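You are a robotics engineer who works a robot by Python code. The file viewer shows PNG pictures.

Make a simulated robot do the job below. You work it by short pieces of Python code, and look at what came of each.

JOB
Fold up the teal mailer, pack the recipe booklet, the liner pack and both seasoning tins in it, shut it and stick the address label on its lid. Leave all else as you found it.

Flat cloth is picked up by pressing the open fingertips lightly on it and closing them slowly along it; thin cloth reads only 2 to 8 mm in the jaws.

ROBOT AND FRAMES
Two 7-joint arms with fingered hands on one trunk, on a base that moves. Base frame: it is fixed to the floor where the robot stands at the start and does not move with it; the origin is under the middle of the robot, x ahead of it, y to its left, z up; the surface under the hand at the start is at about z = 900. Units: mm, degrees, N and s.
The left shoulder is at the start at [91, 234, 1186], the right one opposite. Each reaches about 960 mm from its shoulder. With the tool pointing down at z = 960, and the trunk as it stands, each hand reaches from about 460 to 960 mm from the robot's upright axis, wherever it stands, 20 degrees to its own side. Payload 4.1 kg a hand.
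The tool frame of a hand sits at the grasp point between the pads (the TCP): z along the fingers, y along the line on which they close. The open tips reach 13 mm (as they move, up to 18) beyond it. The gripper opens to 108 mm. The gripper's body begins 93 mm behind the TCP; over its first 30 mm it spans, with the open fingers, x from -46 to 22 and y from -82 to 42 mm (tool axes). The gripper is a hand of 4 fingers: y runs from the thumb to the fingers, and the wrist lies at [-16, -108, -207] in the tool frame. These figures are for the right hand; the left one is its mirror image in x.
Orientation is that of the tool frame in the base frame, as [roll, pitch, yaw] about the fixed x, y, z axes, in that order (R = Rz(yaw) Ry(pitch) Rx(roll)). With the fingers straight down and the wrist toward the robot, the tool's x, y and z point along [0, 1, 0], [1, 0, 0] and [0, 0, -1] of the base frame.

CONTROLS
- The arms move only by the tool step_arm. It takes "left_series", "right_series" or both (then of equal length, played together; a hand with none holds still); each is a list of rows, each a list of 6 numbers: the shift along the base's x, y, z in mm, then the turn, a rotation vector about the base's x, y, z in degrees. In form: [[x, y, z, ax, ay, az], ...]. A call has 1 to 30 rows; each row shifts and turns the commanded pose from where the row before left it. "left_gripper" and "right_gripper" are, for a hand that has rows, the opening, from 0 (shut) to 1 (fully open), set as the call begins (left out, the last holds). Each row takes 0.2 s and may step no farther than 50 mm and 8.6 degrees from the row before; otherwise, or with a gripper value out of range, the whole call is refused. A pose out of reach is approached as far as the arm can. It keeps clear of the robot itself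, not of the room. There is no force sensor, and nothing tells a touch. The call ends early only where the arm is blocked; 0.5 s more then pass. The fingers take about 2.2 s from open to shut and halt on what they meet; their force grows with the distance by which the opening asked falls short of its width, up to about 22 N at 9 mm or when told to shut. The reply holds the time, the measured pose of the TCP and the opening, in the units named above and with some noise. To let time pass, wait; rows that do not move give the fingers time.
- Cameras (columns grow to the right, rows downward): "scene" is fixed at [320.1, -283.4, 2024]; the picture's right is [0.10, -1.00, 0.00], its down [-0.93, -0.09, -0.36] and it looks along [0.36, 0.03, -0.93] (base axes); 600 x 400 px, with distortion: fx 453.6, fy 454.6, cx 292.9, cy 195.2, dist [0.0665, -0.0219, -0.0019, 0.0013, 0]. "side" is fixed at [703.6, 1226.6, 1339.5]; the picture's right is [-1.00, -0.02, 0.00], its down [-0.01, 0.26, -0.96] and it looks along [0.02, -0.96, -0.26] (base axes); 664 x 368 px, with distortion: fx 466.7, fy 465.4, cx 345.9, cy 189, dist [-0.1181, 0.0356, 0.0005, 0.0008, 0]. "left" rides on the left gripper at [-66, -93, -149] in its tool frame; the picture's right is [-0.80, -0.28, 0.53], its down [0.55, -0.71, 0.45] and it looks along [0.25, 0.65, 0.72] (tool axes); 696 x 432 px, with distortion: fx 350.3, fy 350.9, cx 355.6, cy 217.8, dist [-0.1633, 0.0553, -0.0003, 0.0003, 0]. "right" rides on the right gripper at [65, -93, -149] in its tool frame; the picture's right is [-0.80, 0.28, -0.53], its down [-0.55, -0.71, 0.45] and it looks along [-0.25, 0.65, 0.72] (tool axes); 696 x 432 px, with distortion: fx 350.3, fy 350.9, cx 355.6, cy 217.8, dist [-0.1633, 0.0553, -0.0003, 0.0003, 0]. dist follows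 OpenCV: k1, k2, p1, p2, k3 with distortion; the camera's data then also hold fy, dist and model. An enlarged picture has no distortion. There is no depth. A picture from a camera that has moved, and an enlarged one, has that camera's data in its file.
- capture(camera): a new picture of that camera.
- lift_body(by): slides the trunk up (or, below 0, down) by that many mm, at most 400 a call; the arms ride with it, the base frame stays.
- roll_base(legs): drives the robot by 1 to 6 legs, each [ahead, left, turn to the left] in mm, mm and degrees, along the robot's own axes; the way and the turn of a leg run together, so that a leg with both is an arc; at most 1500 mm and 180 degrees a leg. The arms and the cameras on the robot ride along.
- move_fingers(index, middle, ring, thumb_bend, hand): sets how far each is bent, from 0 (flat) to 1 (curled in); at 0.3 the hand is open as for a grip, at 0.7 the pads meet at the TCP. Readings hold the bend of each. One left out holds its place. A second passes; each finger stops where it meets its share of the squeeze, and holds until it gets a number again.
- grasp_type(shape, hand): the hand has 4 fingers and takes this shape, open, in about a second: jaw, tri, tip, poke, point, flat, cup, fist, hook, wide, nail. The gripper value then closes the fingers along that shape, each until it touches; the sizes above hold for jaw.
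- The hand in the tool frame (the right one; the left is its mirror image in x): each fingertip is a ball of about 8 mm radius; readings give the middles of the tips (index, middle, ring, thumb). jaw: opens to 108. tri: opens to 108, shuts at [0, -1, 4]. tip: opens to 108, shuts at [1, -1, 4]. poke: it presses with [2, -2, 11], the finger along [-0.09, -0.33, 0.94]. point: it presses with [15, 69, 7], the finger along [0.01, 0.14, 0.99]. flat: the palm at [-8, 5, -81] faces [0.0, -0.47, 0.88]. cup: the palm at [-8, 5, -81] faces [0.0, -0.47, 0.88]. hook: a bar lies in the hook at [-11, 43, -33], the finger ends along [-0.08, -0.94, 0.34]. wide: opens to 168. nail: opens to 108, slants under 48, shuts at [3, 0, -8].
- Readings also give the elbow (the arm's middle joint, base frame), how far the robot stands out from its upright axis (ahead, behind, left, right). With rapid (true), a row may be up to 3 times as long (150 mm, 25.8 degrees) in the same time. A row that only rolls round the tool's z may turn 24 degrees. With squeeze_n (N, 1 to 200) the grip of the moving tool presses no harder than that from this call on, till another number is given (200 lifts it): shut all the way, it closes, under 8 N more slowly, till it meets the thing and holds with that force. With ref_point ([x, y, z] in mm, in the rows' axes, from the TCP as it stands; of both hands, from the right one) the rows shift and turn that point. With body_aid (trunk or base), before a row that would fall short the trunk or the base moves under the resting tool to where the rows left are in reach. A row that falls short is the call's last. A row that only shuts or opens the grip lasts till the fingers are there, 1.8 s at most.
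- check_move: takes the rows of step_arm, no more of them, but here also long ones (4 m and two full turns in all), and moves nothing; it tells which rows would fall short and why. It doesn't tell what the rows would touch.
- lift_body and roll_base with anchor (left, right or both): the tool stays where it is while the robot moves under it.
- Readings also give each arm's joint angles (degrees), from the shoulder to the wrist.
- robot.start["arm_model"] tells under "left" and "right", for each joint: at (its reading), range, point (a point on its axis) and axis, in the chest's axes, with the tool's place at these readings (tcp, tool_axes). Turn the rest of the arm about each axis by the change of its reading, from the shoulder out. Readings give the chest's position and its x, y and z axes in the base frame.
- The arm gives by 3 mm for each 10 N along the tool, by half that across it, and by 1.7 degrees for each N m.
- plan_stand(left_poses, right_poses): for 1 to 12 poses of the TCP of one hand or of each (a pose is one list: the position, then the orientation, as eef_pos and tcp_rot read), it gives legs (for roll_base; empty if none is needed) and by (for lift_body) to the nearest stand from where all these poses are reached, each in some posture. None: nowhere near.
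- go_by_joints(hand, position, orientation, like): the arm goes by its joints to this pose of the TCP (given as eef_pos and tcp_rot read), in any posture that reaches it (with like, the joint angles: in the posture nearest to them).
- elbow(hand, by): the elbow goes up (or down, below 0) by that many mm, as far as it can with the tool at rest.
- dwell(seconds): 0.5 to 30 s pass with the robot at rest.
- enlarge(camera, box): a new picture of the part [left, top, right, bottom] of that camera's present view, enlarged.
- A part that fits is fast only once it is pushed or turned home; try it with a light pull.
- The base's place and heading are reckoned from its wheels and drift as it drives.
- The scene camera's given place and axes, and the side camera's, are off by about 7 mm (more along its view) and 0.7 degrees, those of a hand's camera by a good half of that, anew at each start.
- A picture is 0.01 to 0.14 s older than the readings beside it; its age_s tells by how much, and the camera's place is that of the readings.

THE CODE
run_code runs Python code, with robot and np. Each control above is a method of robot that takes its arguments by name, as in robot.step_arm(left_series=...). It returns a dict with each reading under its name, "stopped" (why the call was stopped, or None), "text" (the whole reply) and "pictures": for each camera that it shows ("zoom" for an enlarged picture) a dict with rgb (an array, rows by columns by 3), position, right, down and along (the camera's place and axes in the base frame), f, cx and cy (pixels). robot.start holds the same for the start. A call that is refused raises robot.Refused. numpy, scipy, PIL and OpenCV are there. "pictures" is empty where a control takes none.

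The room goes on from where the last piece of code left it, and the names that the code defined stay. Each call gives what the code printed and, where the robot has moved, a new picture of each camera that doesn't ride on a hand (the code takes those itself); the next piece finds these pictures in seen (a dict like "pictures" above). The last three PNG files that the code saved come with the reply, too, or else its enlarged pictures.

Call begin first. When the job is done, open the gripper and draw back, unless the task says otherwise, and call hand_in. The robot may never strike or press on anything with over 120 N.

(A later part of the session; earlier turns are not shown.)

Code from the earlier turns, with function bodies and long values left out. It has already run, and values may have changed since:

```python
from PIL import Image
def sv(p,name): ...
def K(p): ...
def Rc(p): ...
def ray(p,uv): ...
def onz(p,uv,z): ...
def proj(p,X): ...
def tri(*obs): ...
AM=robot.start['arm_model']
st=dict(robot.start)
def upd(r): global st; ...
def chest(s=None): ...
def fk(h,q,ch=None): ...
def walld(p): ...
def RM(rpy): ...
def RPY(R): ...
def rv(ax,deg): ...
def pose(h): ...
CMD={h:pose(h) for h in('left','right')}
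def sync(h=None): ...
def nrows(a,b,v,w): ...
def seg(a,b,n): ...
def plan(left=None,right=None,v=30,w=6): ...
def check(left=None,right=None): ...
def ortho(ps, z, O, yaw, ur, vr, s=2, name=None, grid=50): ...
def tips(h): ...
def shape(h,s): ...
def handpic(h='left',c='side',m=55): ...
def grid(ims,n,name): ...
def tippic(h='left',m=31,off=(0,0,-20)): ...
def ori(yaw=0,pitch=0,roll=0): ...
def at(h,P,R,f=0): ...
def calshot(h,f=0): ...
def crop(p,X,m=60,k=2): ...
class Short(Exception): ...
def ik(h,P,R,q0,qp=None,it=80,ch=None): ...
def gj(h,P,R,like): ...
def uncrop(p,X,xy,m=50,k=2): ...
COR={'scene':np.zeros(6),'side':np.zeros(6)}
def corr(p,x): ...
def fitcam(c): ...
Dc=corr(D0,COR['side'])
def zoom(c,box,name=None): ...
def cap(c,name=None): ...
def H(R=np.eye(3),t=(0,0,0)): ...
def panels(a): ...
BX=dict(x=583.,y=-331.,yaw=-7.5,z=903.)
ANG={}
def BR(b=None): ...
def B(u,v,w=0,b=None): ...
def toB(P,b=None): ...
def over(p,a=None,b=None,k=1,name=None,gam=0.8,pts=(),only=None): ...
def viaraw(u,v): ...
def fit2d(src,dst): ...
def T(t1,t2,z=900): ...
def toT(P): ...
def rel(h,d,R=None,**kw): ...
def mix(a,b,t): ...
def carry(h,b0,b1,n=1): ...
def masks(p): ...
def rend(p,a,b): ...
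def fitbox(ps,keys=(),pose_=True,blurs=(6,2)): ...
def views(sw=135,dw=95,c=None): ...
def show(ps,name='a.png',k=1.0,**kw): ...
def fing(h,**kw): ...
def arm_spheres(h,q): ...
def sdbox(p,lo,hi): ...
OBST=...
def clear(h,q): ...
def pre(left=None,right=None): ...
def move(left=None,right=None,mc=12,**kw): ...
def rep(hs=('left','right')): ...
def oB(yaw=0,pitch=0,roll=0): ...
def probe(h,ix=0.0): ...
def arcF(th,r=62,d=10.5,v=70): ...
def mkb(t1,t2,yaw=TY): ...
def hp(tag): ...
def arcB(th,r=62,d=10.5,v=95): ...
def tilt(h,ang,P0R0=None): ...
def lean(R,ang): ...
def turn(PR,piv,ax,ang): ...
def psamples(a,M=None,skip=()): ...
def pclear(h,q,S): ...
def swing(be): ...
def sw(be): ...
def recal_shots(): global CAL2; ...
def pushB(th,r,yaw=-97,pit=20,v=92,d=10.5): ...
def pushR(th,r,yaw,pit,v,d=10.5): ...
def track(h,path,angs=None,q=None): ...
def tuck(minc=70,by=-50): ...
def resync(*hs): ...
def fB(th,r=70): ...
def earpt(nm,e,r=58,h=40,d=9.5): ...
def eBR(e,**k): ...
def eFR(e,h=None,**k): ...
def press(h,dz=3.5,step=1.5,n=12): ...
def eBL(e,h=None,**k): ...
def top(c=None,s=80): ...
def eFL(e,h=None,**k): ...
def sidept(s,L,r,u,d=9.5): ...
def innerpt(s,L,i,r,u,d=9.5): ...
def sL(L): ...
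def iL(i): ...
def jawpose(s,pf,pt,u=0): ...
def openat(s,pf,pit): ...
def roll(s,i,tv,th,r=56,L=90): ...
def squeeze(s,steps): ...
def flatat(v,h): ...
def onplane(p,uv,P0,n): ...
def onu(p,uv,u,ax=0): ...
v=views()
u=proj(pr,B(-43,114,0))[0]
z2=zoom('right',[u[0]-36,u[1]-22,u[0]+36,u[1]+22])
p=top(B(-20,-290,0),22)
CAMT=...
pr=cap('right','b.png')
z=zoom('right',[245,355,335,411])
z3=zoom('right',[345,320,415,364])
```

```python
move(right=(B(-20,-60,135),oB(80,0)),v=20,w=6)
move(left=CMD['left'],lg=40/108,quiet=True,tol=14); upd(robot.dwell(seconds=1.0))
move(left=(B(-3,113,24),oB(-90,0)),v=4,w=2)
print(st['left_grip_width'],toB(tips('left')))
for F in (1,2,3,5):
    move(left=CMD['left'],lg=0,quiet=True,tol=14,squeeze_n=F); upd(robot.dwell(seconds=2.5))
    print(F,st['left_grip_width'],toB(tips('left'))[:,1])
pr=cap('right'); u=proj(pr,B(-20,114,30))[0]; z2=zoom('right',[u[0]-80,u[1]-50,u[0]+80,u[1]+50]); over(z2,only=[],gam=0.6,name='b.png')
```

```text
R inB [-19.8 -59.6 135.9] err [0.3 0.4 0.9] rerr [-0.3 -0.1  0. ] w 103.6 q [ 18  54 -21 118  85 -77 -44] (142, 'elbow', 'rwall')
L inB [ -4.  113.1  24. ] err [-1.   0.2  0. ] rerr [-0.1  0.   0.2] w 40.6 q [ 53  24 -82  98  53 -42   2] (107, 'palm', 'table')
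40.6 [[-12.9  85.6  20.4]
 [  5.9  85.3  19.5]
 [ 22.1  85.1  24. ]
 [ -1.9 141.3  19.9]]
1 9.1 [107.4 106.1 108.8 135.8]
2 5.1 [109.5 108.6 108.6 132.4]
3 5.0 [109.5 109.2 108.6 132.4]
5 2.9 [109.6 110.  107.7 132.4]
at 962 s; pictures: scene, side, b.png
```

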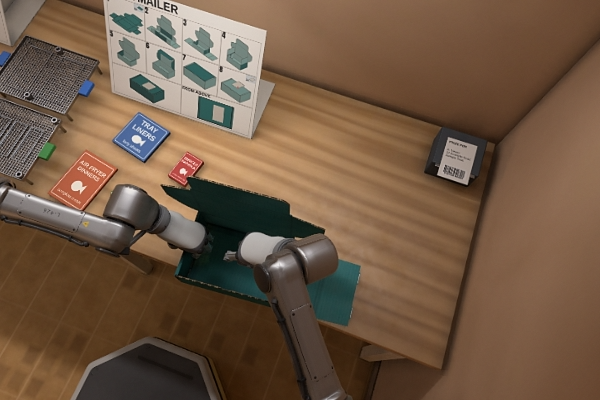

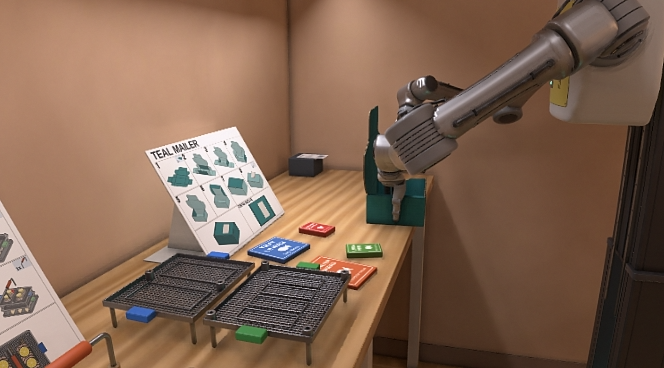

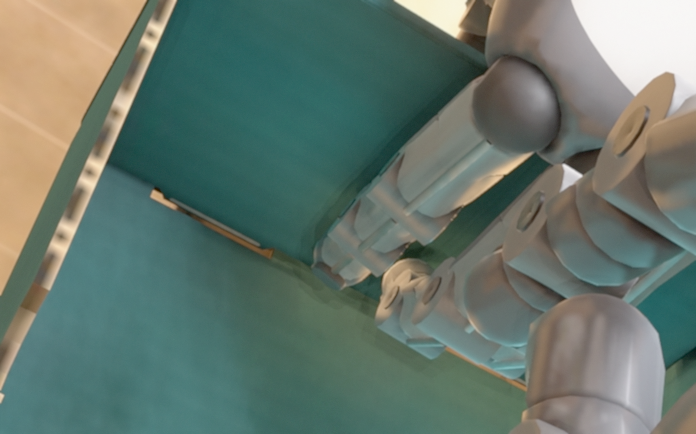

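```python
v=views(); fitbox(v,keys=(),pose_=True)
def campx(h,P,R,X):
    c,A=CAMT[h]; x=A@(R.T@(X-P)-c); return np.array([355.6+350*x[0]/x[2],217.8+350*x[1]/x[2]]),x[2]
def handpts(h,P,R):
    s=1 if h=='right' else -1
    L=[np.array(t) for t in st[h+'_fingertips']]+[np.array([s*x,y,z]) for x in(-40,20) for y in(-50,0,50) for z in(-100,-50)]
    return np.array([P+R@l for l in L])
def look(h,C,X,n=4000,seed=0,yr=(-60,120),pr_=(-30,100),rr=(-60,60),mc=25):
    rg=np.random.default_rng(seed); q0=np.array(st[h+'_joint angles']); S=psamples(ANG); SA=np.concatenate([Q for _,Q in S]); out=[]
    o='left' if h=='right' else 'right'; OS=arm_spheres(o,np.array(st[o+'_joint angles']))
    for i in range(n):
        a=[rg.uniform(*yr),rg.uniform(*pr_),rg.uniform(*rr)]; R=oB(*a); P=C-R@CAMT[h][0]
        u,z=campx(h,P,R,X)
        if z<50 or not(30<u[0]<666 and 25<u[1]<407): continue
        ux=u[0] if h=='right' else 696-u[0]
        if ux>325 and 95<u[1]<345 or ux>560: continue
        Hp=handpts(h,P,R)
        if np.linalg.norm(Hp[:,None]-SA[None,::3],axis=2).min()<mc: continue
        if min(np.linalg.norm(Hp-c,axis=1).min()-r for c,r,_ in OS)<mc: continue
        if any(toT(p)[0]>500 and p[2]<925 for p in Hp): continue
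        q,e,pts=ik(h,P,R,q0,it=25)
        if e>1 or q[3]>138 or abs(q[5])>100: continue
        if clear(h,q)[0]<30: continue
        out.append((round(float(np.abs(q-q0).sum())),np.round(a).tolist(),np.round(u).tolist(),np.round(q).tolist(),toT(pts[5]).round().tolist(),toB(P).round().tolist()))
        if len(out)>25: break
    return sorted(out)[:4]
X=B(-80,117,82)
for d in(150,200,250):
    print(d); 
    for o in look('right',B(-80-d,112,82+d*0.14),X,n=1500): print(o)
print({k:st[k] for k in st if 'stand' in k or 'out' in k or 'chest' in k})
```

```text
box T [581.5   8.5] yaw -8.6 {'F': 88, 'B': 91, 'DL': 0, 'T': 0, 'BR': 96, 'FR': 70, 'BL': 89, 'FL': 91, 'L': 90, 'Li': 180}
150
(216, [19.0, 71.0, 0.0], [271.0, 401.0], [-13.0, 34.0, -44.0, 123.0, 66.0, 29.0, -55.0], [322.0, -1.0, 1011.0], [-47.0, 107.0, 141.0])
(218, [-15.0, 70.0, 31.0], [245.0, 389.0], [-16.0, 31.0, -42.0, 121.0, 63.0, 35.0, -45.0], [312.0, 3.0, 994.0], [-48.0, 83.0, 137.0])
(233, [-51.0, 55.0, 56.0], [180.0, 339.0], [-25.0, 16.0, -30.0, 118.0, 62.0, 33.0, -35.0], [289.0, 19.0, 973.0], [-58.0, 38.0, 101.0])
(233, [-19.0, 60.0, 23.0], [208.0, 295.0], [-29.0, 6.0, -23.0, 121.0, 46.0, 11.0, -40.0], [295.0, 9.0, 1003.0], [-53.0, 52.0, 104.0])
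200
(159, [38.0, 50.0, 13.0], [530.0, 367.0], [-18.0, 25.0, -31.0, 126.0, 77.0, -23.0, -56.0], [328.0, 0.0, 1026.0], [-119.0, 202.0, 77.0])
(213, [61.0, 17.0, -20.0], [514.0, 354.0], [-18.0, 20.0, -40.0, 128.0, 13.0, -45.0, -34.0], [328.0, 36.0, 1087.0], [-122.0, 166.0, 26.0])
(233, [19.0, 71.0, 0.0], [274.0, 402.0], [-19.0, 37.0, -46.0, 128.0, 62.0, 32.0, -55.0], [272.0, -5.0, 1018.0], [-97.0, 107.0, 148.0])
(234, [-24.0, 53.0, 35.0], [253.0, 274.0], [-35.0, 10.0, -25.0, 125.0, 53.0, 10.0, -36.0], [250.0, 2.0, 1002.0], [-100.0, 65.0, 87.0])
250
(174, [38.0, 50.0, 13.0], [533.0, 369.0], [-24.0, 29.0, -33.0, 131.0, 78.0, -20.0, -60.0], [278.0, -5.0, 1033.0], [-169.0, 202.0, 84.0])
(228, [61.0, 17.0, -20.0], [515.0, 356.0], [-25.0, 21.0, -42.0, 132.0, 11.0, -43.0, -36.0], [279.0, 31.0, 1094.0], [-172.0, 166.0, 33.0])
(242, [-24.0, 53.0, 35.0], [255.0, 274.0], [-40.0, 18.0, -30.0, 129.0, 57.0, 18.0, -39.0], [200.0, -2.0, 1009.0], [-150.0, 65.0, 94.0])
(250, [19.0, 71.0, 0.0], [276.0, 403.0], [-24.0, 40.0, -50.0, 131.0, 56.0, 36.0, -54.0], [222.0, -10.0, 1025.0], [-147.0, 107.0, 155.0])
{'stands out': [566.0, 289.0, 381.0, 623.0], 'chest position': [115.8, 197.4, 1418.4], 'chest axes': [[0.9706, -0.2407, -0.0037], [0.2407, 0.9706, 0.0014], [0.0033, -0.0023, 1.0]], "left joints allow a turn about the tool's z of": [130.0, -100.0], "right joints allow a turn about the tool's z of": [160.0, -170.0], 'right hand out of reach, approached as far as the arm can': 'row 2 (row 2: joint 3, 5 at its end (1 is at the shoulder); short by 31.0 mm and 1.0 degrees)'}
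at 962 s; pictures: 1604_zoom.png, 1605_zoom.png
```

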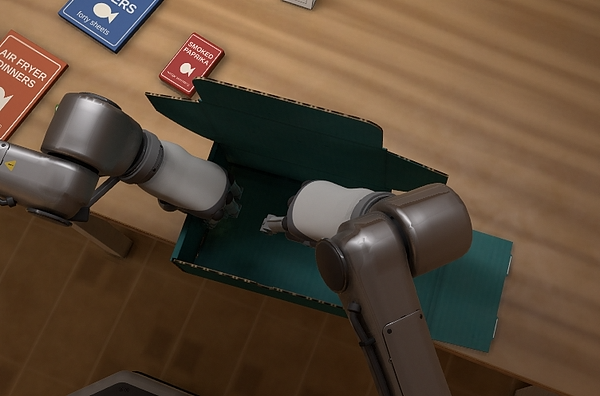

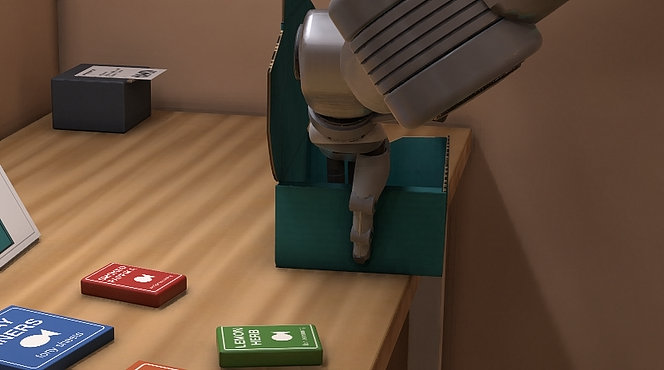

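```python
R=oB(-24,53,35); C=B(-80-205,113,82+22); P=C-R@CAMT['right'][0]
path=[(B(-60,-70,175),oB(65,10,0)),(B(-120,-20,175),oB(15,40,20)),(P+np.array([0,0,50]),R),(P,R)]
track('right',path)
move(right=path,v=25,w=6)
pr=cap('right','a.png'); u=proj(pr,B(-80,117,82))[0]; z2=zoom('right',[u[0]-30,u[1]-19,u[0]+30,u[1]+19]); over(z2,only=[],gam=0.5,name='b.png')
print(toB(pr['position']),toB(tips('right')))
```

```text
0 [  4  57  -8 127  87 -67 -35] 0.0 (120, 'elbow', 'rwall') (90, 'palm', 'K')
1 [-30  28   2 141  69 -37 -23] 0.0 (238, 'palm', 'table') (155, 'palm', 'F')
2 [-39   3 -20 133  60  -3 -45] 0.0 (196, 'palm', 'table') (115, 'palm', 'F')
3 [-33  16 -28 125  63  15 -44] 0.0 (155, 'palm', 'table') (83, 'palm', 'F')
R inB [-107.3   68.5   81.2] err [-2.7  1.  -1.2] rerr [0.1 0.  0.1] w 103.6 q [-34  14 -28 124  56  14 -38] (160, 'palm', 'table')
[-287.   114.1  102.4] [[ -71.    65.3  140.4]
 [-161.4   43.2  101.4]
 [-167.1   27.6   97.7]
 [-114.2   62.6  127. ]]
at 966 s; pictures: scene, side, a.png, b.png
```

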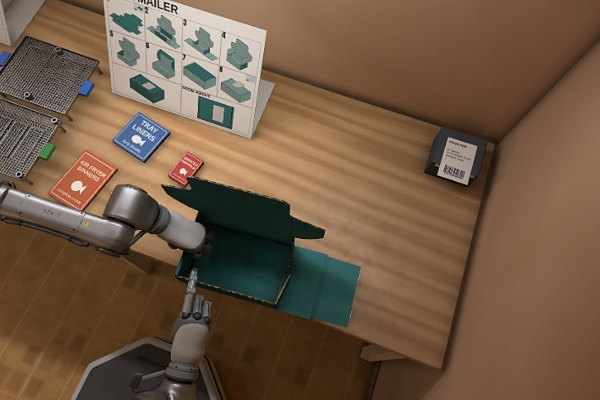

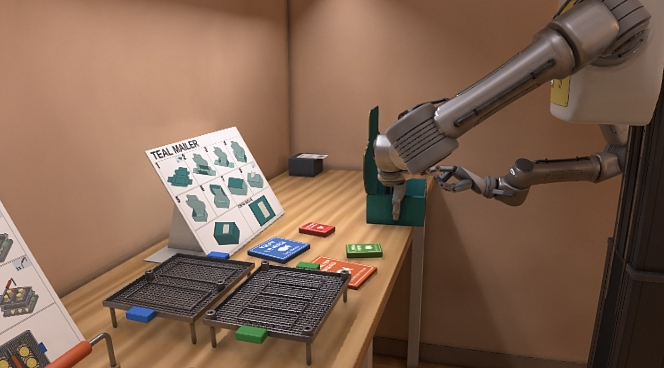

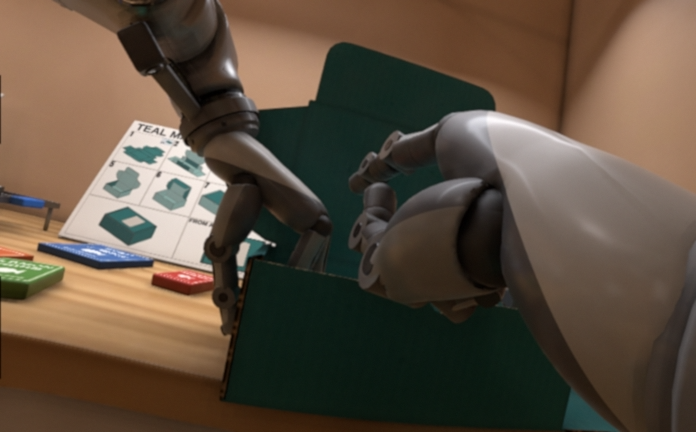

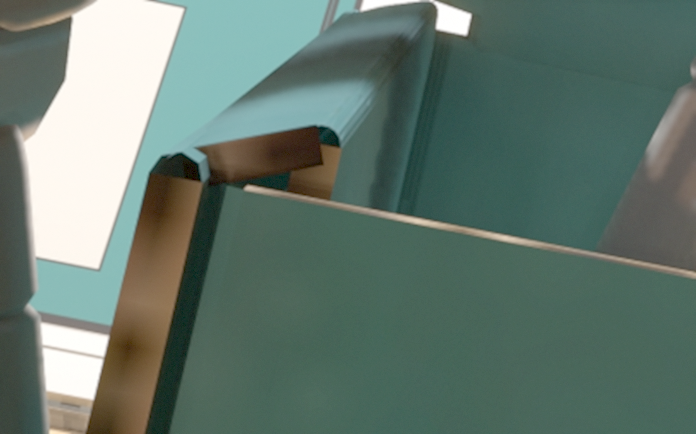

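```python
print('outer hinge',onu(z2,(175,177),-82).round(1),'inner hinge',onu(z2,(322,146),-78.5).round(1),'far inner',onu(z2,(425,15),78.5).round(1))
print('F top',onu(z2,(245,189),-83).round(1))
print(toB(tips('left')))
# finger as seen vs. kinematics
u=proj(pr,tips('right')[0])[0]; z3=zoom('right',[u[0]-40,u[1]-25,u[0]+40,u[1]+25]); over(z3,only=[],gam=0.6,name='a.png',pts=[tips('right')[0]])
u=proj(pr,tips('left')[3])[0]; z4=zoom('right',[u[0]-60,u[1]-45,u[0]+84,u[1]+45]); over(z4,only=['L','Li','F'],gam=0.6,name='b.png',pts=[tips('left')[3]])
```

```text
outer hinge [-82.  126.   82.3] inner hinge [-78.5 119.4  85. ] far inner [ 78.5 117.1  85.4]
F top [-83.  122.5  82.5]
[[-13.5 104.4  19.9]
 [  4.5 104.6  20.5]
 [ 22.1 102.2  23.2]
 [ -4.  127.2  20.4]]
at 966 s; pictures: a.png, b.png
```

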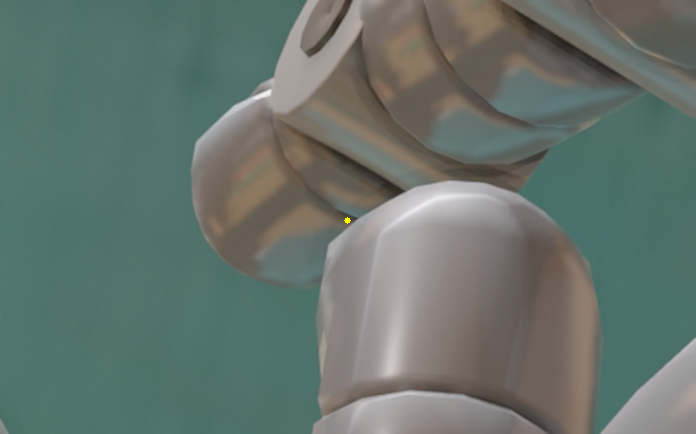

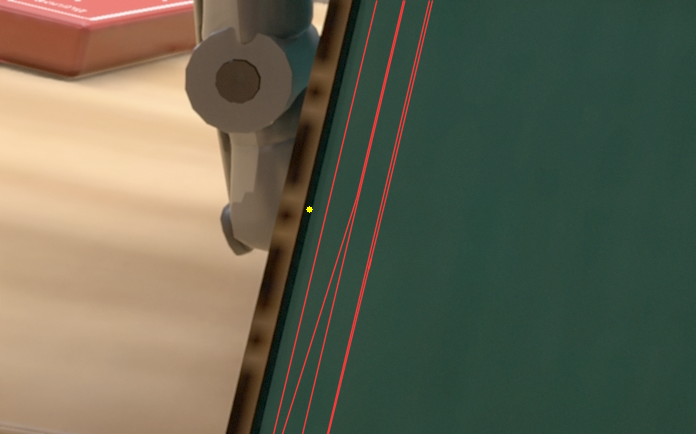

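```python
move(left=CMD['left'],lg=0,quiet=True,tol=14,squeeze_n=2)
Rp=oB(52,-6); TP=(15.5,67.5,0.3)
path=[(P+np.array([0,0,50]),R),(B(-120,-20,175),oB(15,40,20)),(B(-70,-40,165),oB(60,5,0)),at('right',B(-52,50,145),Rp,TP),at('right',B(-46,111.5,110),Rp,TP)]
track('right',path)
move(right=path,v=25,w=6)
move(right=at('right',B(-46,111.5,97),Rp,TP),v=5)
print(toB(tips('right'))[0],toB(tips('left'))[:,1],st['left_grip_width'])
z=zoom('right',[250,130,430,270]); over(z,only=[],gam=0.6,name='c.png')
```

```text
0 [-38   3 -20 133  56  -2 -41] 0.0 (196, 'palm', 'table') (115, 'palm', 'F')
1 [-29  30   2 141  69 -35 -22] 0.0 (238, 'palm', 'table') (155, 'palm', 'F')
2 [  5  55 -14 133  73 -68 -21] 0.0 (131, 'elbow', 'rwall') (97, 'palm', 'K')
3 [ 10  51 -25 137  56 -79  -1] 0.0 (152, 'elbow', 'rwall') (99, 'palm', 'K')
4 [ 12  43 -34 135  45 -80   2] 0.0 (195, 'palm', 'table') (94, 'palm', 'T')
R inB [-78.8  51.3 116.6] err [-3.4  2.8 -0.8] rerr [-0.1 -0.1  0.1] w 103.6 q [ 14  46 -38 136  43 -77   6] (181, 'elbow', 'rwall')
R inB [-76.8  49.9 104.7] err [-1.6  1.1  0.3] rerr [ 0.1 -0.1  0.1] w 103.6 q [ 13  46 -39 135  43 -75   5] (182, 'elbow', 'rwall')
[-46.6 112.1  97.7] [106.  105.4 103.  127.5] 3.6
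at 973 s; pictures: scene, side, c.png
```

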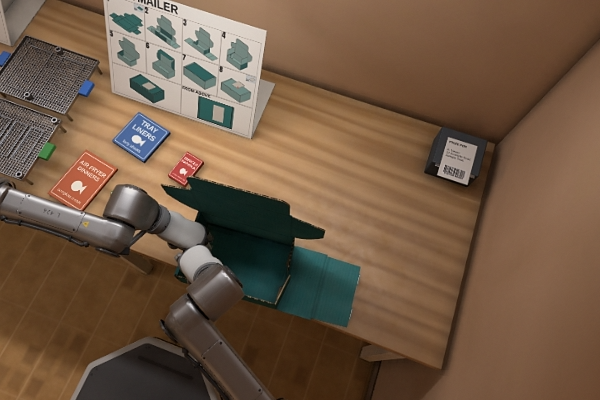

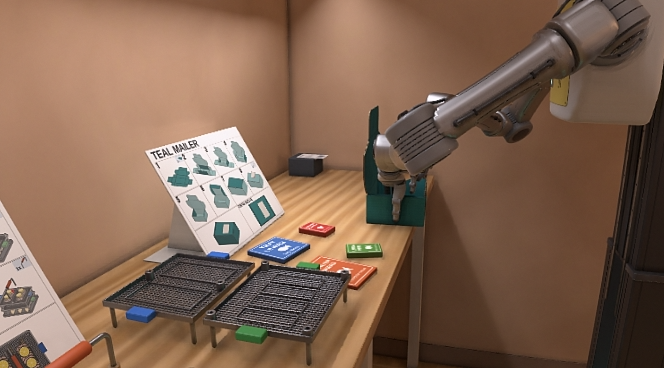

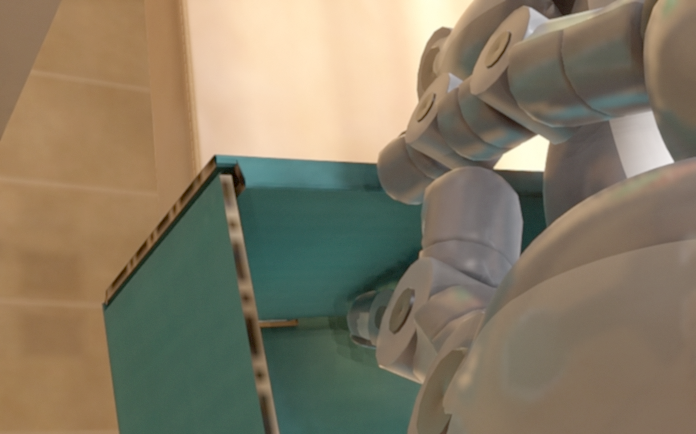

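```python
move(right=at('right',B(-46,112.3,96),Rp,TP),v=5,quiet=True)
for i in range(8):
    rel('right',[0,0,-1.5],quiet=True,tol=16)
    print(i,'cmd',toB(CMD['right'][0])[2].round(1),'err',(pose('right')[0]-CMD['right'][0]).round(1),'tip',toB(tips('right'))[0],'tool',np.round(st['right_fingertips'][0],1),'L',st['left_grip_width'])
z1=zoom('right',[280,160,334,195]); over(z1,only=[],gam=0.6,name='b.png')
z2=zoom('right',[305,212,365,249]); over(z2,only=[],gam=0.6,name='c.png')
z=zoom('right',[250,130,430,270]); over(z,only=[],gam=0.6,name='a.png')
```

```text
0 cmd 101.9 err [-2.8  1.4 -0.6] tip [-47.9 113.   94.1] tool [14.4 68.   0.1] L 3.2
1 cmd 100.4 err [-2.8  1.2  0.9] tip [-47.8 112.9  94.3] tool [14.4 68.   0.1] L 3.2
2 cmd 98.9 err [ 0.1  1.7 -0.5] tip [-45.  113.8  91.4] tool [14.4 68.   0.1] L 3.2
3 cmd 97.4 err [-0.6  1.8  0. ] tip [-46.6 113.7  90.5] tool [15.  67.4  0.2] L 3.2
4 cmd 95.9 err [-0.1  1.7  0.5] tip [-46.  113.7  90. ] tool [15.  67.4  0.2] L 3.2
5 cmd 94.4 err [-0.9  1.4  1.9] tip [-46.8 113.3  90. ] tool [15.  67.4  0.2] L 3.2
6 cmd 92.9 err [-0.6  1.8  3.1] tip [-46.6 113.8  89.9] tool [15.  67.4  0.2] L 3.2
7 cmd 91.4 err [-0.7  1.8  4. ] tip [-46.5 114.1  90.7] tool [14.9 67.7 -0.7] L 3.2
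at 979 s; pictures: scene, side, b.png, c.png, a.png
```

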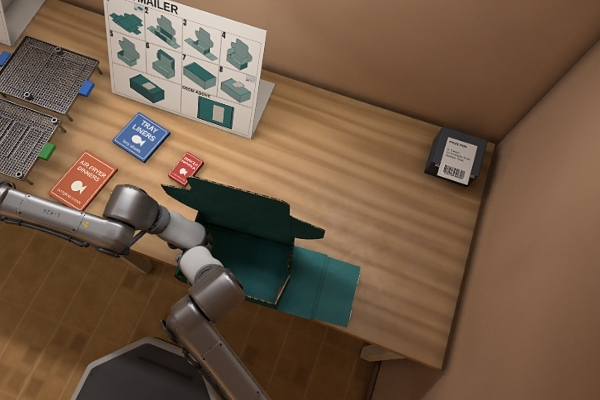

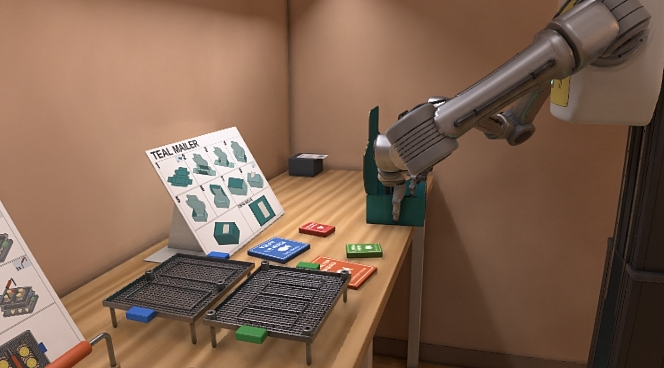

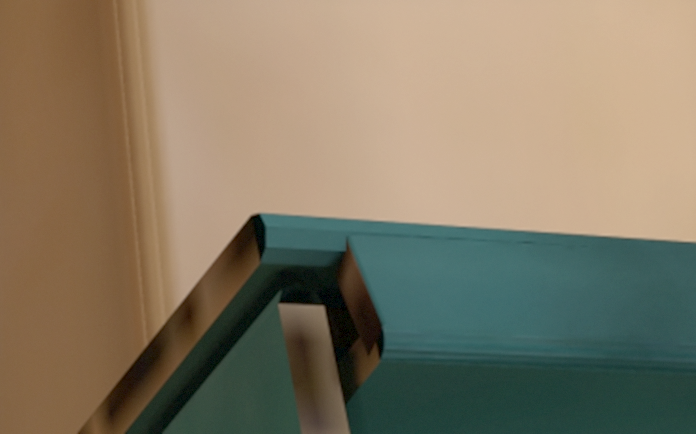

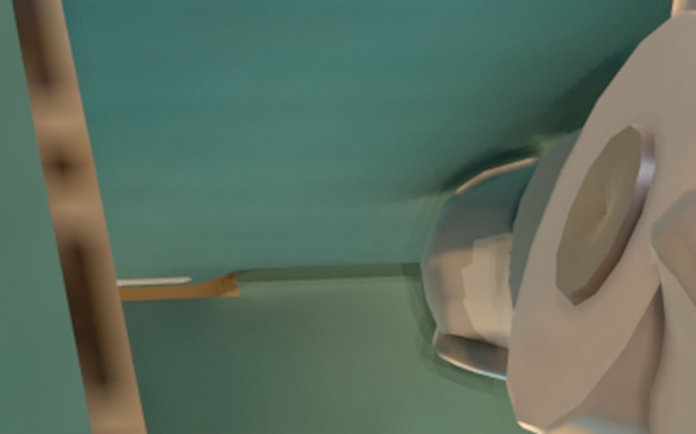

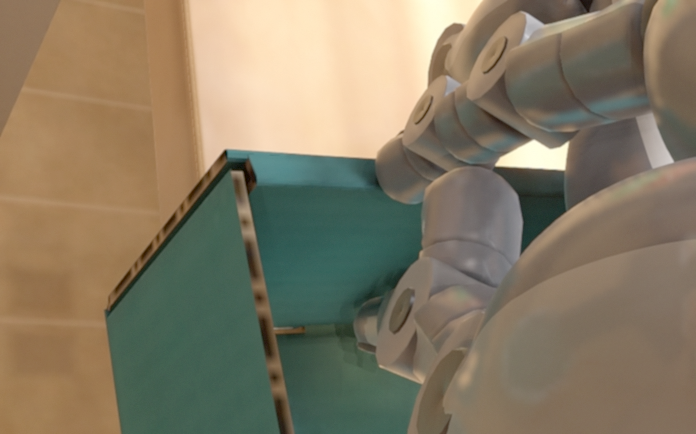

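```python
rel('right',[0,0,10],quiet=True,tol=20); rel('right',[0,0,20],quiet=True,tol=20)
X=B(80,115,82)
p=top(X,14); over(p,only=[],gam=0.5,name='a.png')
u=proj(Dc,X)[0]; p=zoom('side',[u[0]-27,u[1]-15,u[0]+27,u[1]+15]); over(p,only=[],gam=0.6,name='b.png')
for C in (B(40,-60,220),B(0,-60,240),B(50,-90,180),B(-40,-30,260)):
    print(toB(C))
    for o in look('right',C,X,n=1200,yr=(-30,120),pr_=(-30,70),rr=(-50,50)): print(o)
```

```text
[ 40. -60. 220.]
(139, [40.0, 6.0, 2.0], [92.0, 62.0], [30.0, 39.0, -30.0, 90.0, 61.0, -56.0, -16.0], [672.0, -121.0, 1175.0], [161.0, -35.0, 79.0])
(148, [36.0, 11.0, 9.0], [82.0, 124.0], [29.0, 38.0, -28.0, 89.0, 66.0, -53.0, -15.0], [669.0, -130.0, 1164.0], [161.0, -22.0, 83.0])
(150, [55.0, -0.0, -3.0], [197.0, 31.0], [35.0, 40.0, -36.0, 89.0, 66.0, -60.0, -28.0], [687.0, -99.0, 1185.0], [153.0, -26.0, 75.0])
(153, [59.0, 4.0, -11.0], [177.0, 28.0], [34.0, 41.0, -36.0, 91.0, 64.0, -55.0, -33.0], [681.0, -95.0, 1194.0], [171.0, -20.0, 92.0])
[  0. -60. 240.]
[ 50. -90. 180.]
(202, [52.0, 7.0, 11.0], [190.0, 29.0], [35.0, 37.0, -33.0, 75.0, 84.0, -59.0, -40.0], [705.0, -142.0, 1123.0], [147.0, -24.0, 34.0])
(203, [44.0, 14.0, 10.0], [110.0, 52.0], [32.0, 37.0, -29.0, 77.0, 84.0, -52.0, -37.0], [693.0, -154.0, 1121.0], [167.0, -28.0, 48.0])
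(220, [22.0, 13.0, 47.0], [140.0, 252.0], [28.0, 31.0, -18.0, 70.0, 99.0, -57.0, -23.0], [675.0, -168.0, 1061.0], [142.0, 15.0, 55.0])
(228, [78.0, 10.0, -0.0], [308.0, 84.0], [39.0, 38.0, -38.0, 75.0, 93.0, -64.0, -64.0], [717.0, -111.0, 1138.0], [139.0, 11.0, 49.0])
[-40. -30. 260.]
(110, [20.0, -28.0, 42.0], [332.0, 46.0], [14.0, 40.0, -23.0, 110.0, 74.0, -81.0, 35.0], [569.0, -123.0, 1160.0], [-49.0, 22.0, 80.0])
(111, [21.0, -29.0, 43.0], [339.0, 41.0], [15.0, 41.0, -23.0, 110.0, 75.0, -82.0, 35.0], [571.0, -123.0, 1159.0], [-52.0, 24.0, 81.0])
(111, [23.0, -29.0, 43.0], [348.0, 35.0], [15.0, 41.0, -24.0, 109.0, 76.0, -82.0, 33.0], [574.0, -122.0, 1159.0], [-54.0, 23.0, 81.0])
(112, [23.0, -26.0, 48.0], [362.0, 67.0], [14.0, 40.0, -22.0, 109.0, 78.0, -79.0, 33.0], [570.0, -122.0, 1150.0], [-49.0, 40.0, 87.0])
at 981 s; pictures: scene, side, a.png, b.png
```

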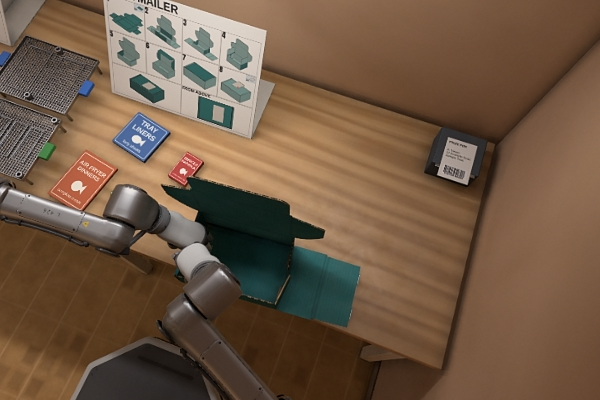

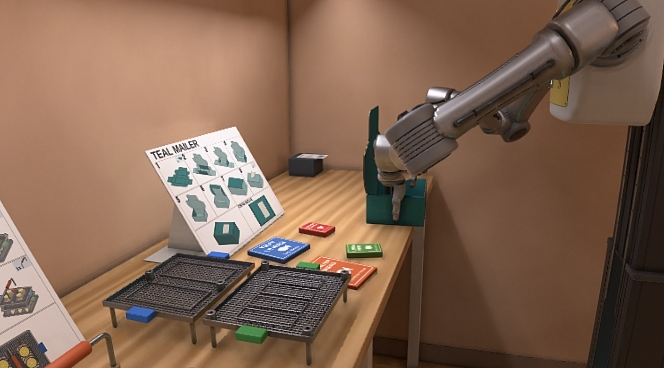

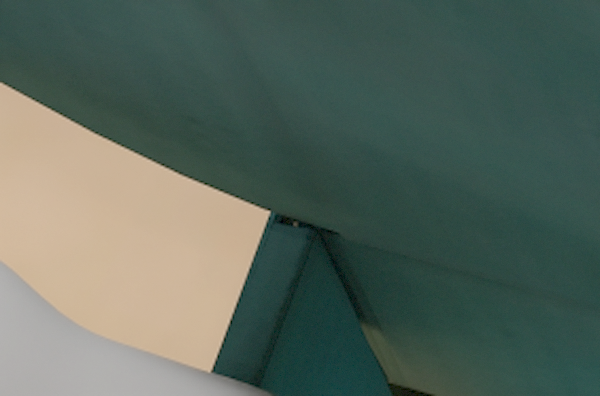

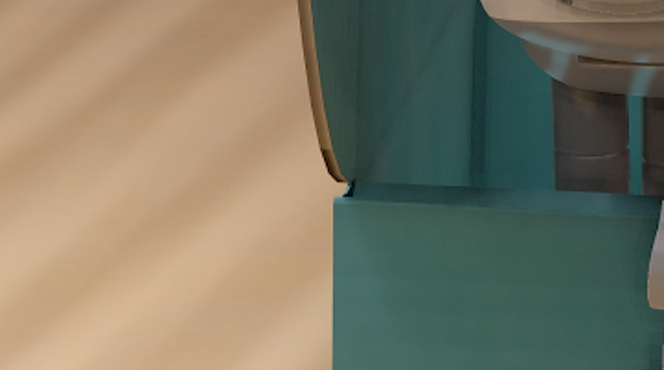

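```python
print({k:v for k,v in st.items() if 'left' in k and ('bend' in k or 'finger' in k)})
print(toB(tips('left')))
k=[k for k in st if 'left' in k and 'bend' in k]; print(k)
```

```text
{'left_bend': [0.7, 0.71, 0.71, 0.62], 'left_fingertips': [[-9.5, 3.3, 5.8], [10.3, 3.2, 4.1], [27.1, 5.5, 0.4], [1.0, -18.9, 3.1]]}
[[-15.6 105.4  17.4]
 [  4.2 105.5  19.1]
 [ 21.  103.2  22.9]
 [ -5.  127.6  20. ]]
['left_bend']
at 981 s; pictures: none, as the robot has not moved
```

```python
move(right=at('right',B(-46,112.3,100),Rp,TP),v=8,quiet=True)
fing('left',index=0.645,middle=0.655,ring=0.66); upd(robot.dwell(seconds=0.5))
print(st['left_bend'],toB(tips('left'))[:,1])
z2=zoom('right',[295,205,367,250]); over(z2,only=[],gam=0.6,name='c.png')
z=zoom('right',[250,130,430,270]); over(z,only=[],gam=0.6,name='a.png')
```

```text
[0.67, 0.69, 0.69, 0.62] [ 99.8  99.9 100.2 128.5]
at 983 s; pictures: scene, side, c.png, a.png
```

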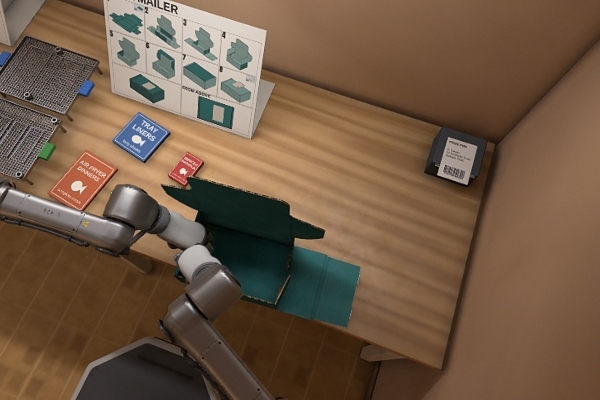

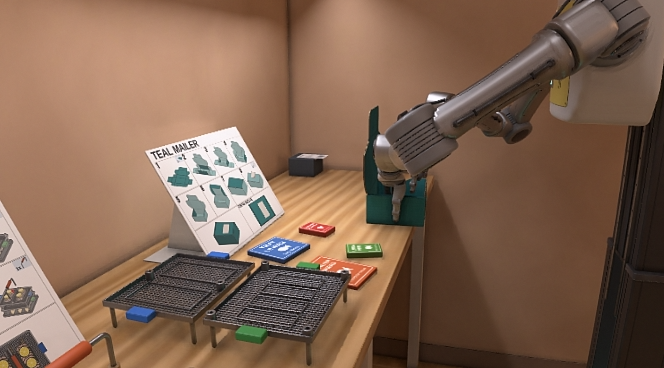

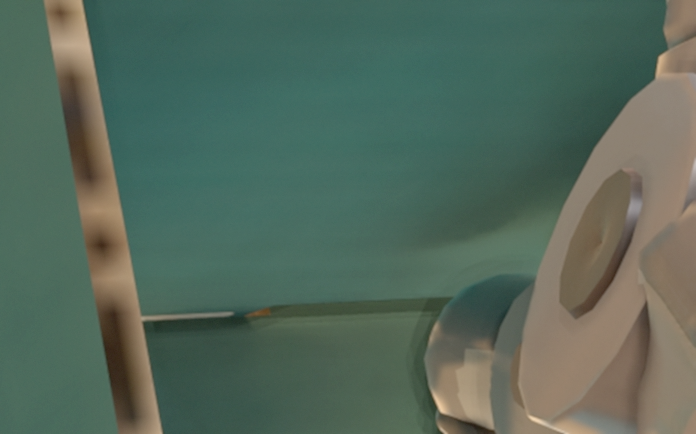

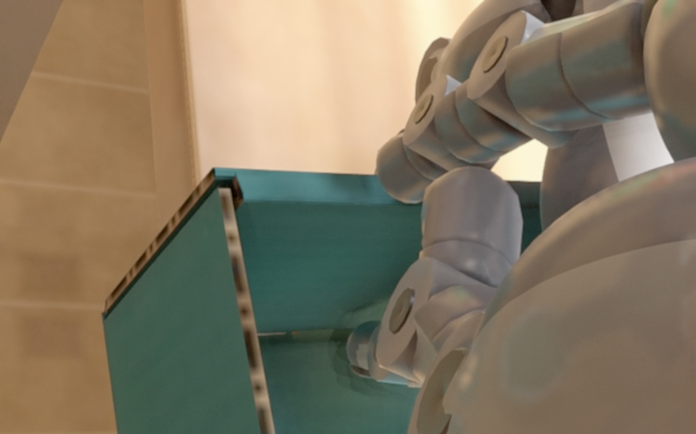

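```python
move(right=at('right',B(-46,110.3,95),Rp,TP),v=5,quiet=True)
for i in range(6):
    rel('right',[0,0,-1.5],quiet=True,tol=16)
    print(i,'cmd',toB(CMD['right'][0])[2].round(1),'err',(pose('right')[0]-CMD['right'][0]).round(1),'tip',toB(tips('right'))[0])
ims=[]
def snap():
    a=zoom('right',[295,205,367,250]); b=zoom('right',[275,155,347,200])
    return np.vstack([over(b,only=[],gam=0.6)[100:400],over(a,only=[],gam=0.6)[230:400]])
ims.append(snap())
fing('left',index=0.665,middle=0.675,ring=0.68); print(st['left_bend'],toB(tips('left'))[:,1],toB(tips('right'))[0]); ims.append(snap())
fing('left',index=0.685,middle=0.695,ring=0.70); print(st['left_bend'],toB(tips('left'))[:,1],toB(tips('right'))[0]); ims.append(snap())
for im,n in zip(ims,'abc'): Image.fromarray(im).save(n+'.png')
```

```text
0 cmd 100.9 err [-0.7  0.7 -0.1] tip [-45.7 111.2  93.9]
1 cmd 99.4 err [-0.2  2.  -0.4] tip [-45.4 112.6  92.2]
2 cmd 97.9 err [-0.2  1.1  1.1] tip [-45.3 111.7  92.3]
3 cmd 96.4 err [1.  1.8 2.3] tip [-45.  111.   91.9]
4 cmd 94.9 err [-1.3  1.   2.6] tip [-46.2 111.2  91.2]
5 cmd 93.4 err [0.5 1.6 2. ] tip [-44.4 112.1  89.5]
[0.64, 0.66, 0.68, 0.62] [ 95.   96.7  97.8 128.6] [-44.9 112.4  89.7]
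[0.67, 0.68, 0.7, 0.62] [ 98.3  99.6 100.5 128.6] [-44.8 112.2  89.5]
at 991 s; pictures: scene, side, a.png, b.png, c.png
```

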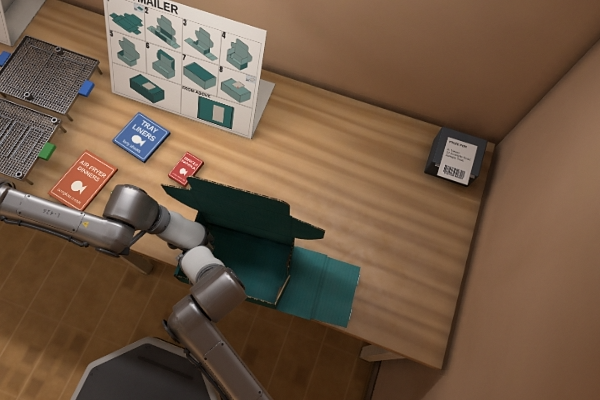

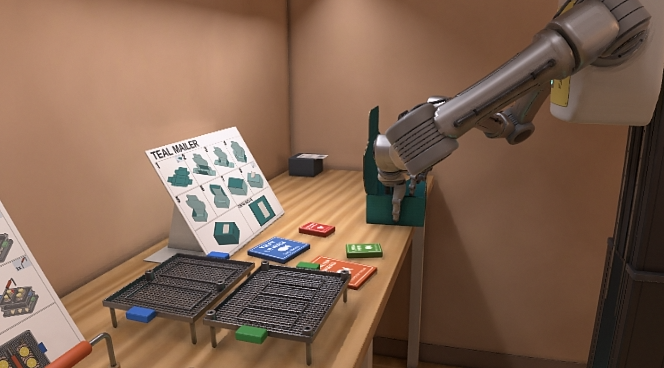

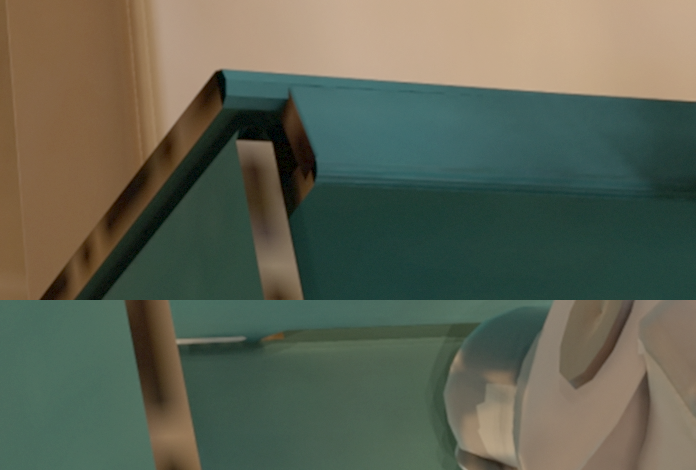

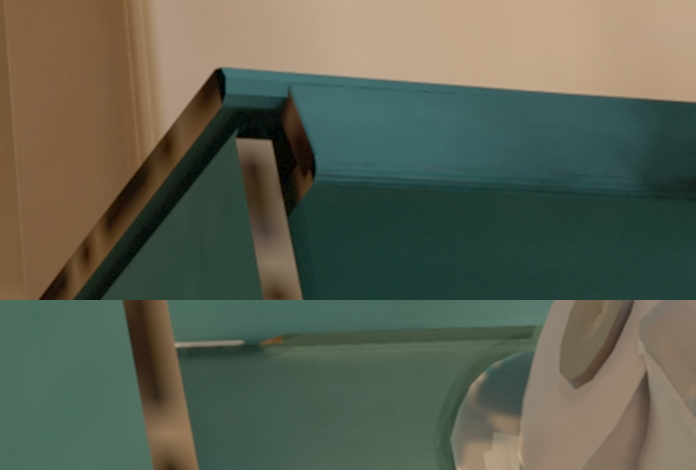

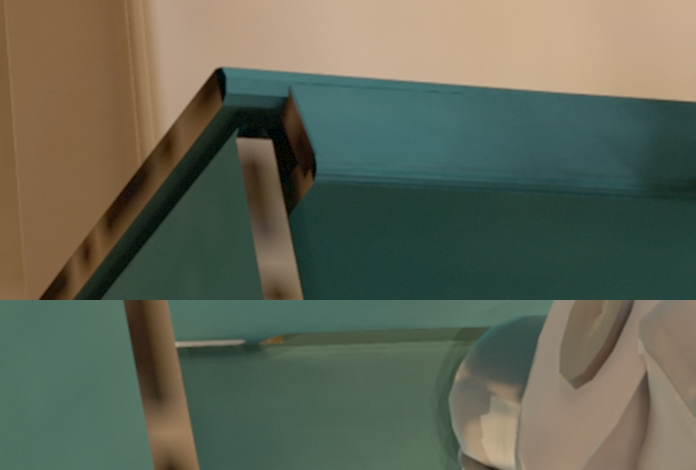

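```python
ims=[]
for b in (0.70,0.715,0.74):
    fing('left',index=b,middle=b+0.005,ring=b+0.01); print(st['left_bend'],toB(tips('left'))[:,1],toB(tips('right'))[0]); ims.append(snap())
for im,n in zip(ims,'abc'): Image.fromarray(im).save(n+'.png')
```

```text
[0.69, 0.7, 0.71, 0.62] [100.7 101.3 102.5 128.6] [-44.6 112.5  89.6]
[0.69, 0.71, 0.71, 0.62] [100.8 103.9 103.5 128.7] [-45.5 112.8  90. ]
[0.69, 0.72, 0.72, 0.62] [100.4 105.5 105.6 129.7] [-45.2 112.3  89.1]
at 994 s; pictures: scene, side, a.png, b.png, c.png
```

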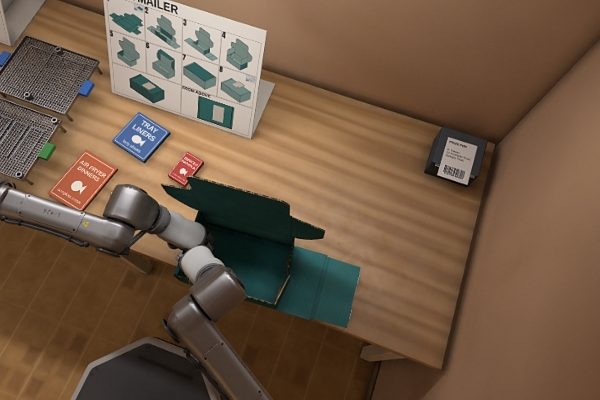

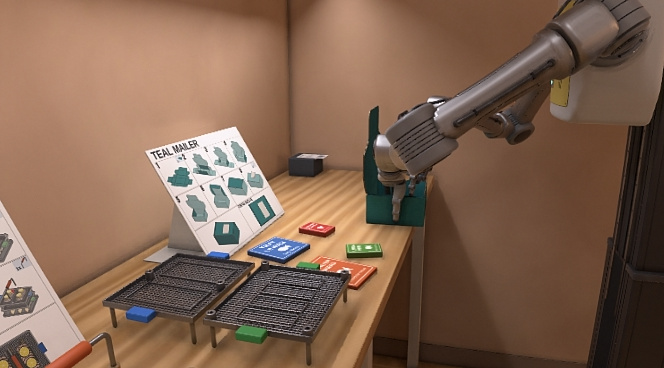

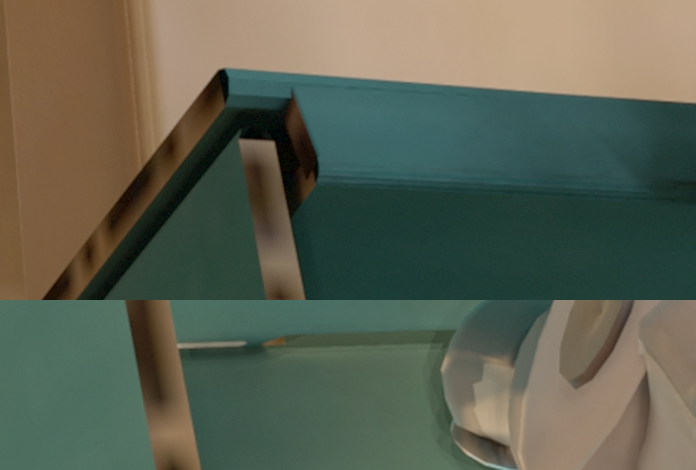

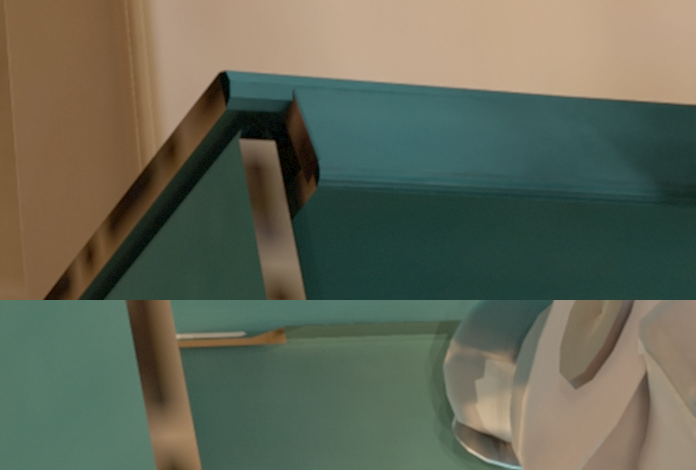

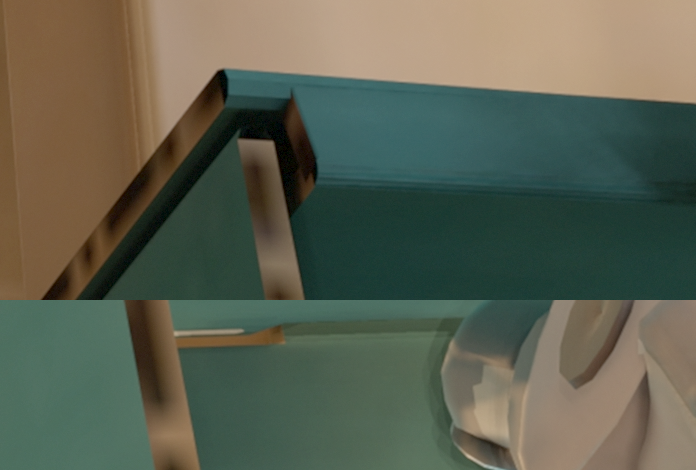

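```python
rel('right',[0,0,9],quiet=True,tol=20)
fing('left',index=0.55,middle=0.56,ring=0.56); upd(robot.dwell(seconds=0.5)); print(st['left_bend'],toB(tips('left'))[:,1])
def snap():
    a=zoom('right',[295,215,367,260]); b=zoom('right',[275,155,347,200])
    return np.vstack([over(b,only=[],gam=0.6)[100:400],over(a,only=[],gam=0.6)[130:430]])
ims=[snap()]
move(right=at('right',B(-46,110.0,95),Rp,TP),v=5,quiet=True)
for i in range(7):
    rel('right',[0,0,-1.5],quiet=True,tol=16)
    print(i,'cmd',toB(CMD['right'][0])[2].round(1),'err',(pose('right')[0]-CMD['right'][0]).round(1),'tip',toB(tips('right'))[0])
ims.append(snap())
for im,n in zip(ims,'ab'): Image.fromarray(im).save(n+'.png')
z=zoom('right',[250,130,430,270]); over(z,only=[],gam=0.6,name='c.png')
```

```text
[0.66, 0.71, 0.71, 0.61] [ 96.4 100.9 100.7 129.8]
0 cmd 100.9 err [-0.7 -0.1 -0.2] tip [-46.1 109.4  94. ]
1 cmd 99.4 err [-1.1  2.1  0.8] tip [-46.8 111.5  93.5]
2 cmd 97.9 err [-1.2  1.1  0.6] tip [-46.4 110.9  91.7]
3 cmd 96.4 err [-0.   1.9  1.3] tip [-46.5 110.3  90.6]
4 cmd 94.9 err [-0.5  1.5  3.7] tip [-46.1 111.6  92.4]
5 cmd 93.4 err [0.8 1.2 3.8] tip [-44.7 111.5  91.3]
6 cmd 91.9 err [0.2 1.5 3.7] tip [-46.3 112.6  89.5]
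at 1002 s; pictures: scene, side, a.png, b.png, c.png
```

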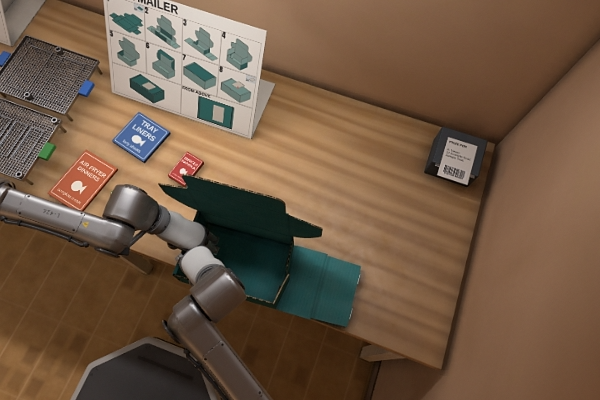

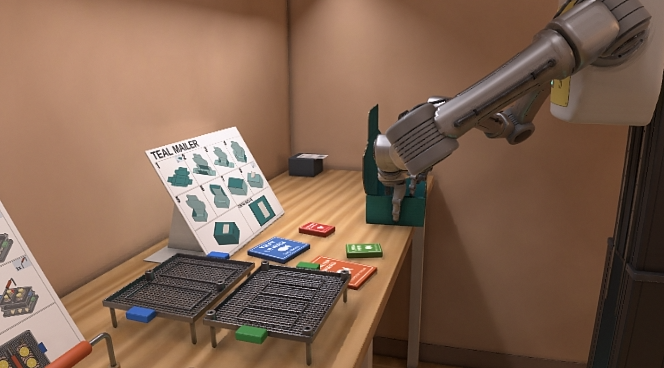

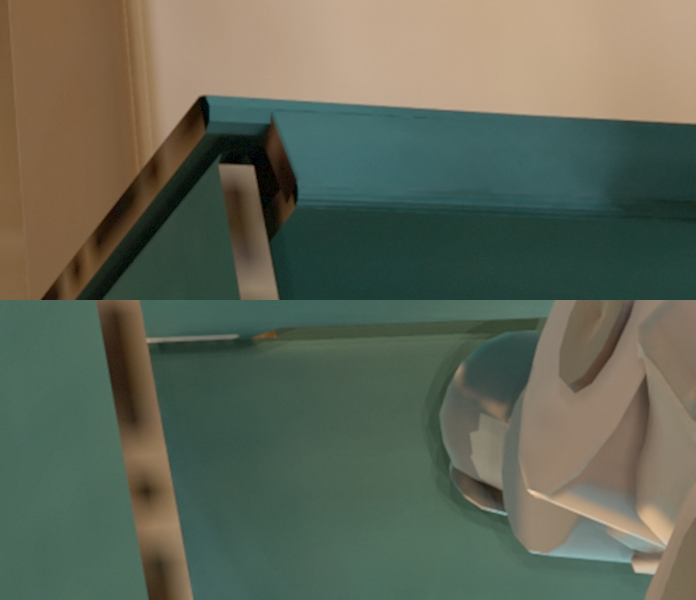

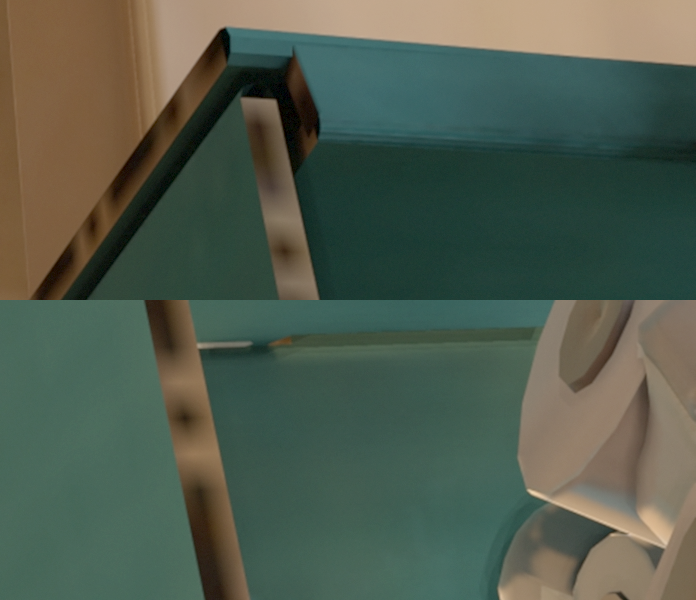

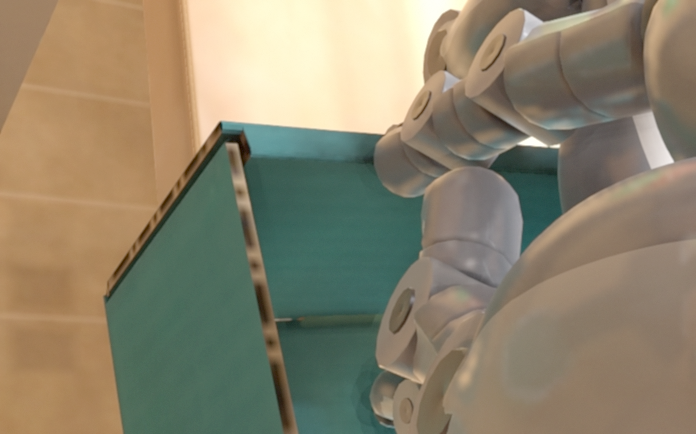

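```python
print(st['left_bend'],toB(tips('left'))[:,1])
rel('right',[0,0,12],quiet=True,tol=20); upd(robot.dwell(seconds=2))
print(st['left_bend'],toB(tips('left'))[:,1],toB(tips('right'))[0])
Image.fromarray(snap()).save('a.png')
z=zoom('right',[250,130,430,270]); over(z,only=[],gam=0.6,name='c.png')
```

```text
[0.56, 0.59, 0.59, 0.6] [ 81.2  84.2  84.1 130. ]
[0.55, 0.59, 0.59, 0.6] [ 80.9  84.6  84.5 129.1] [-45.8 112.9  95.2]
at 1005 s; pictures: scene, side, a.png, c.png
```

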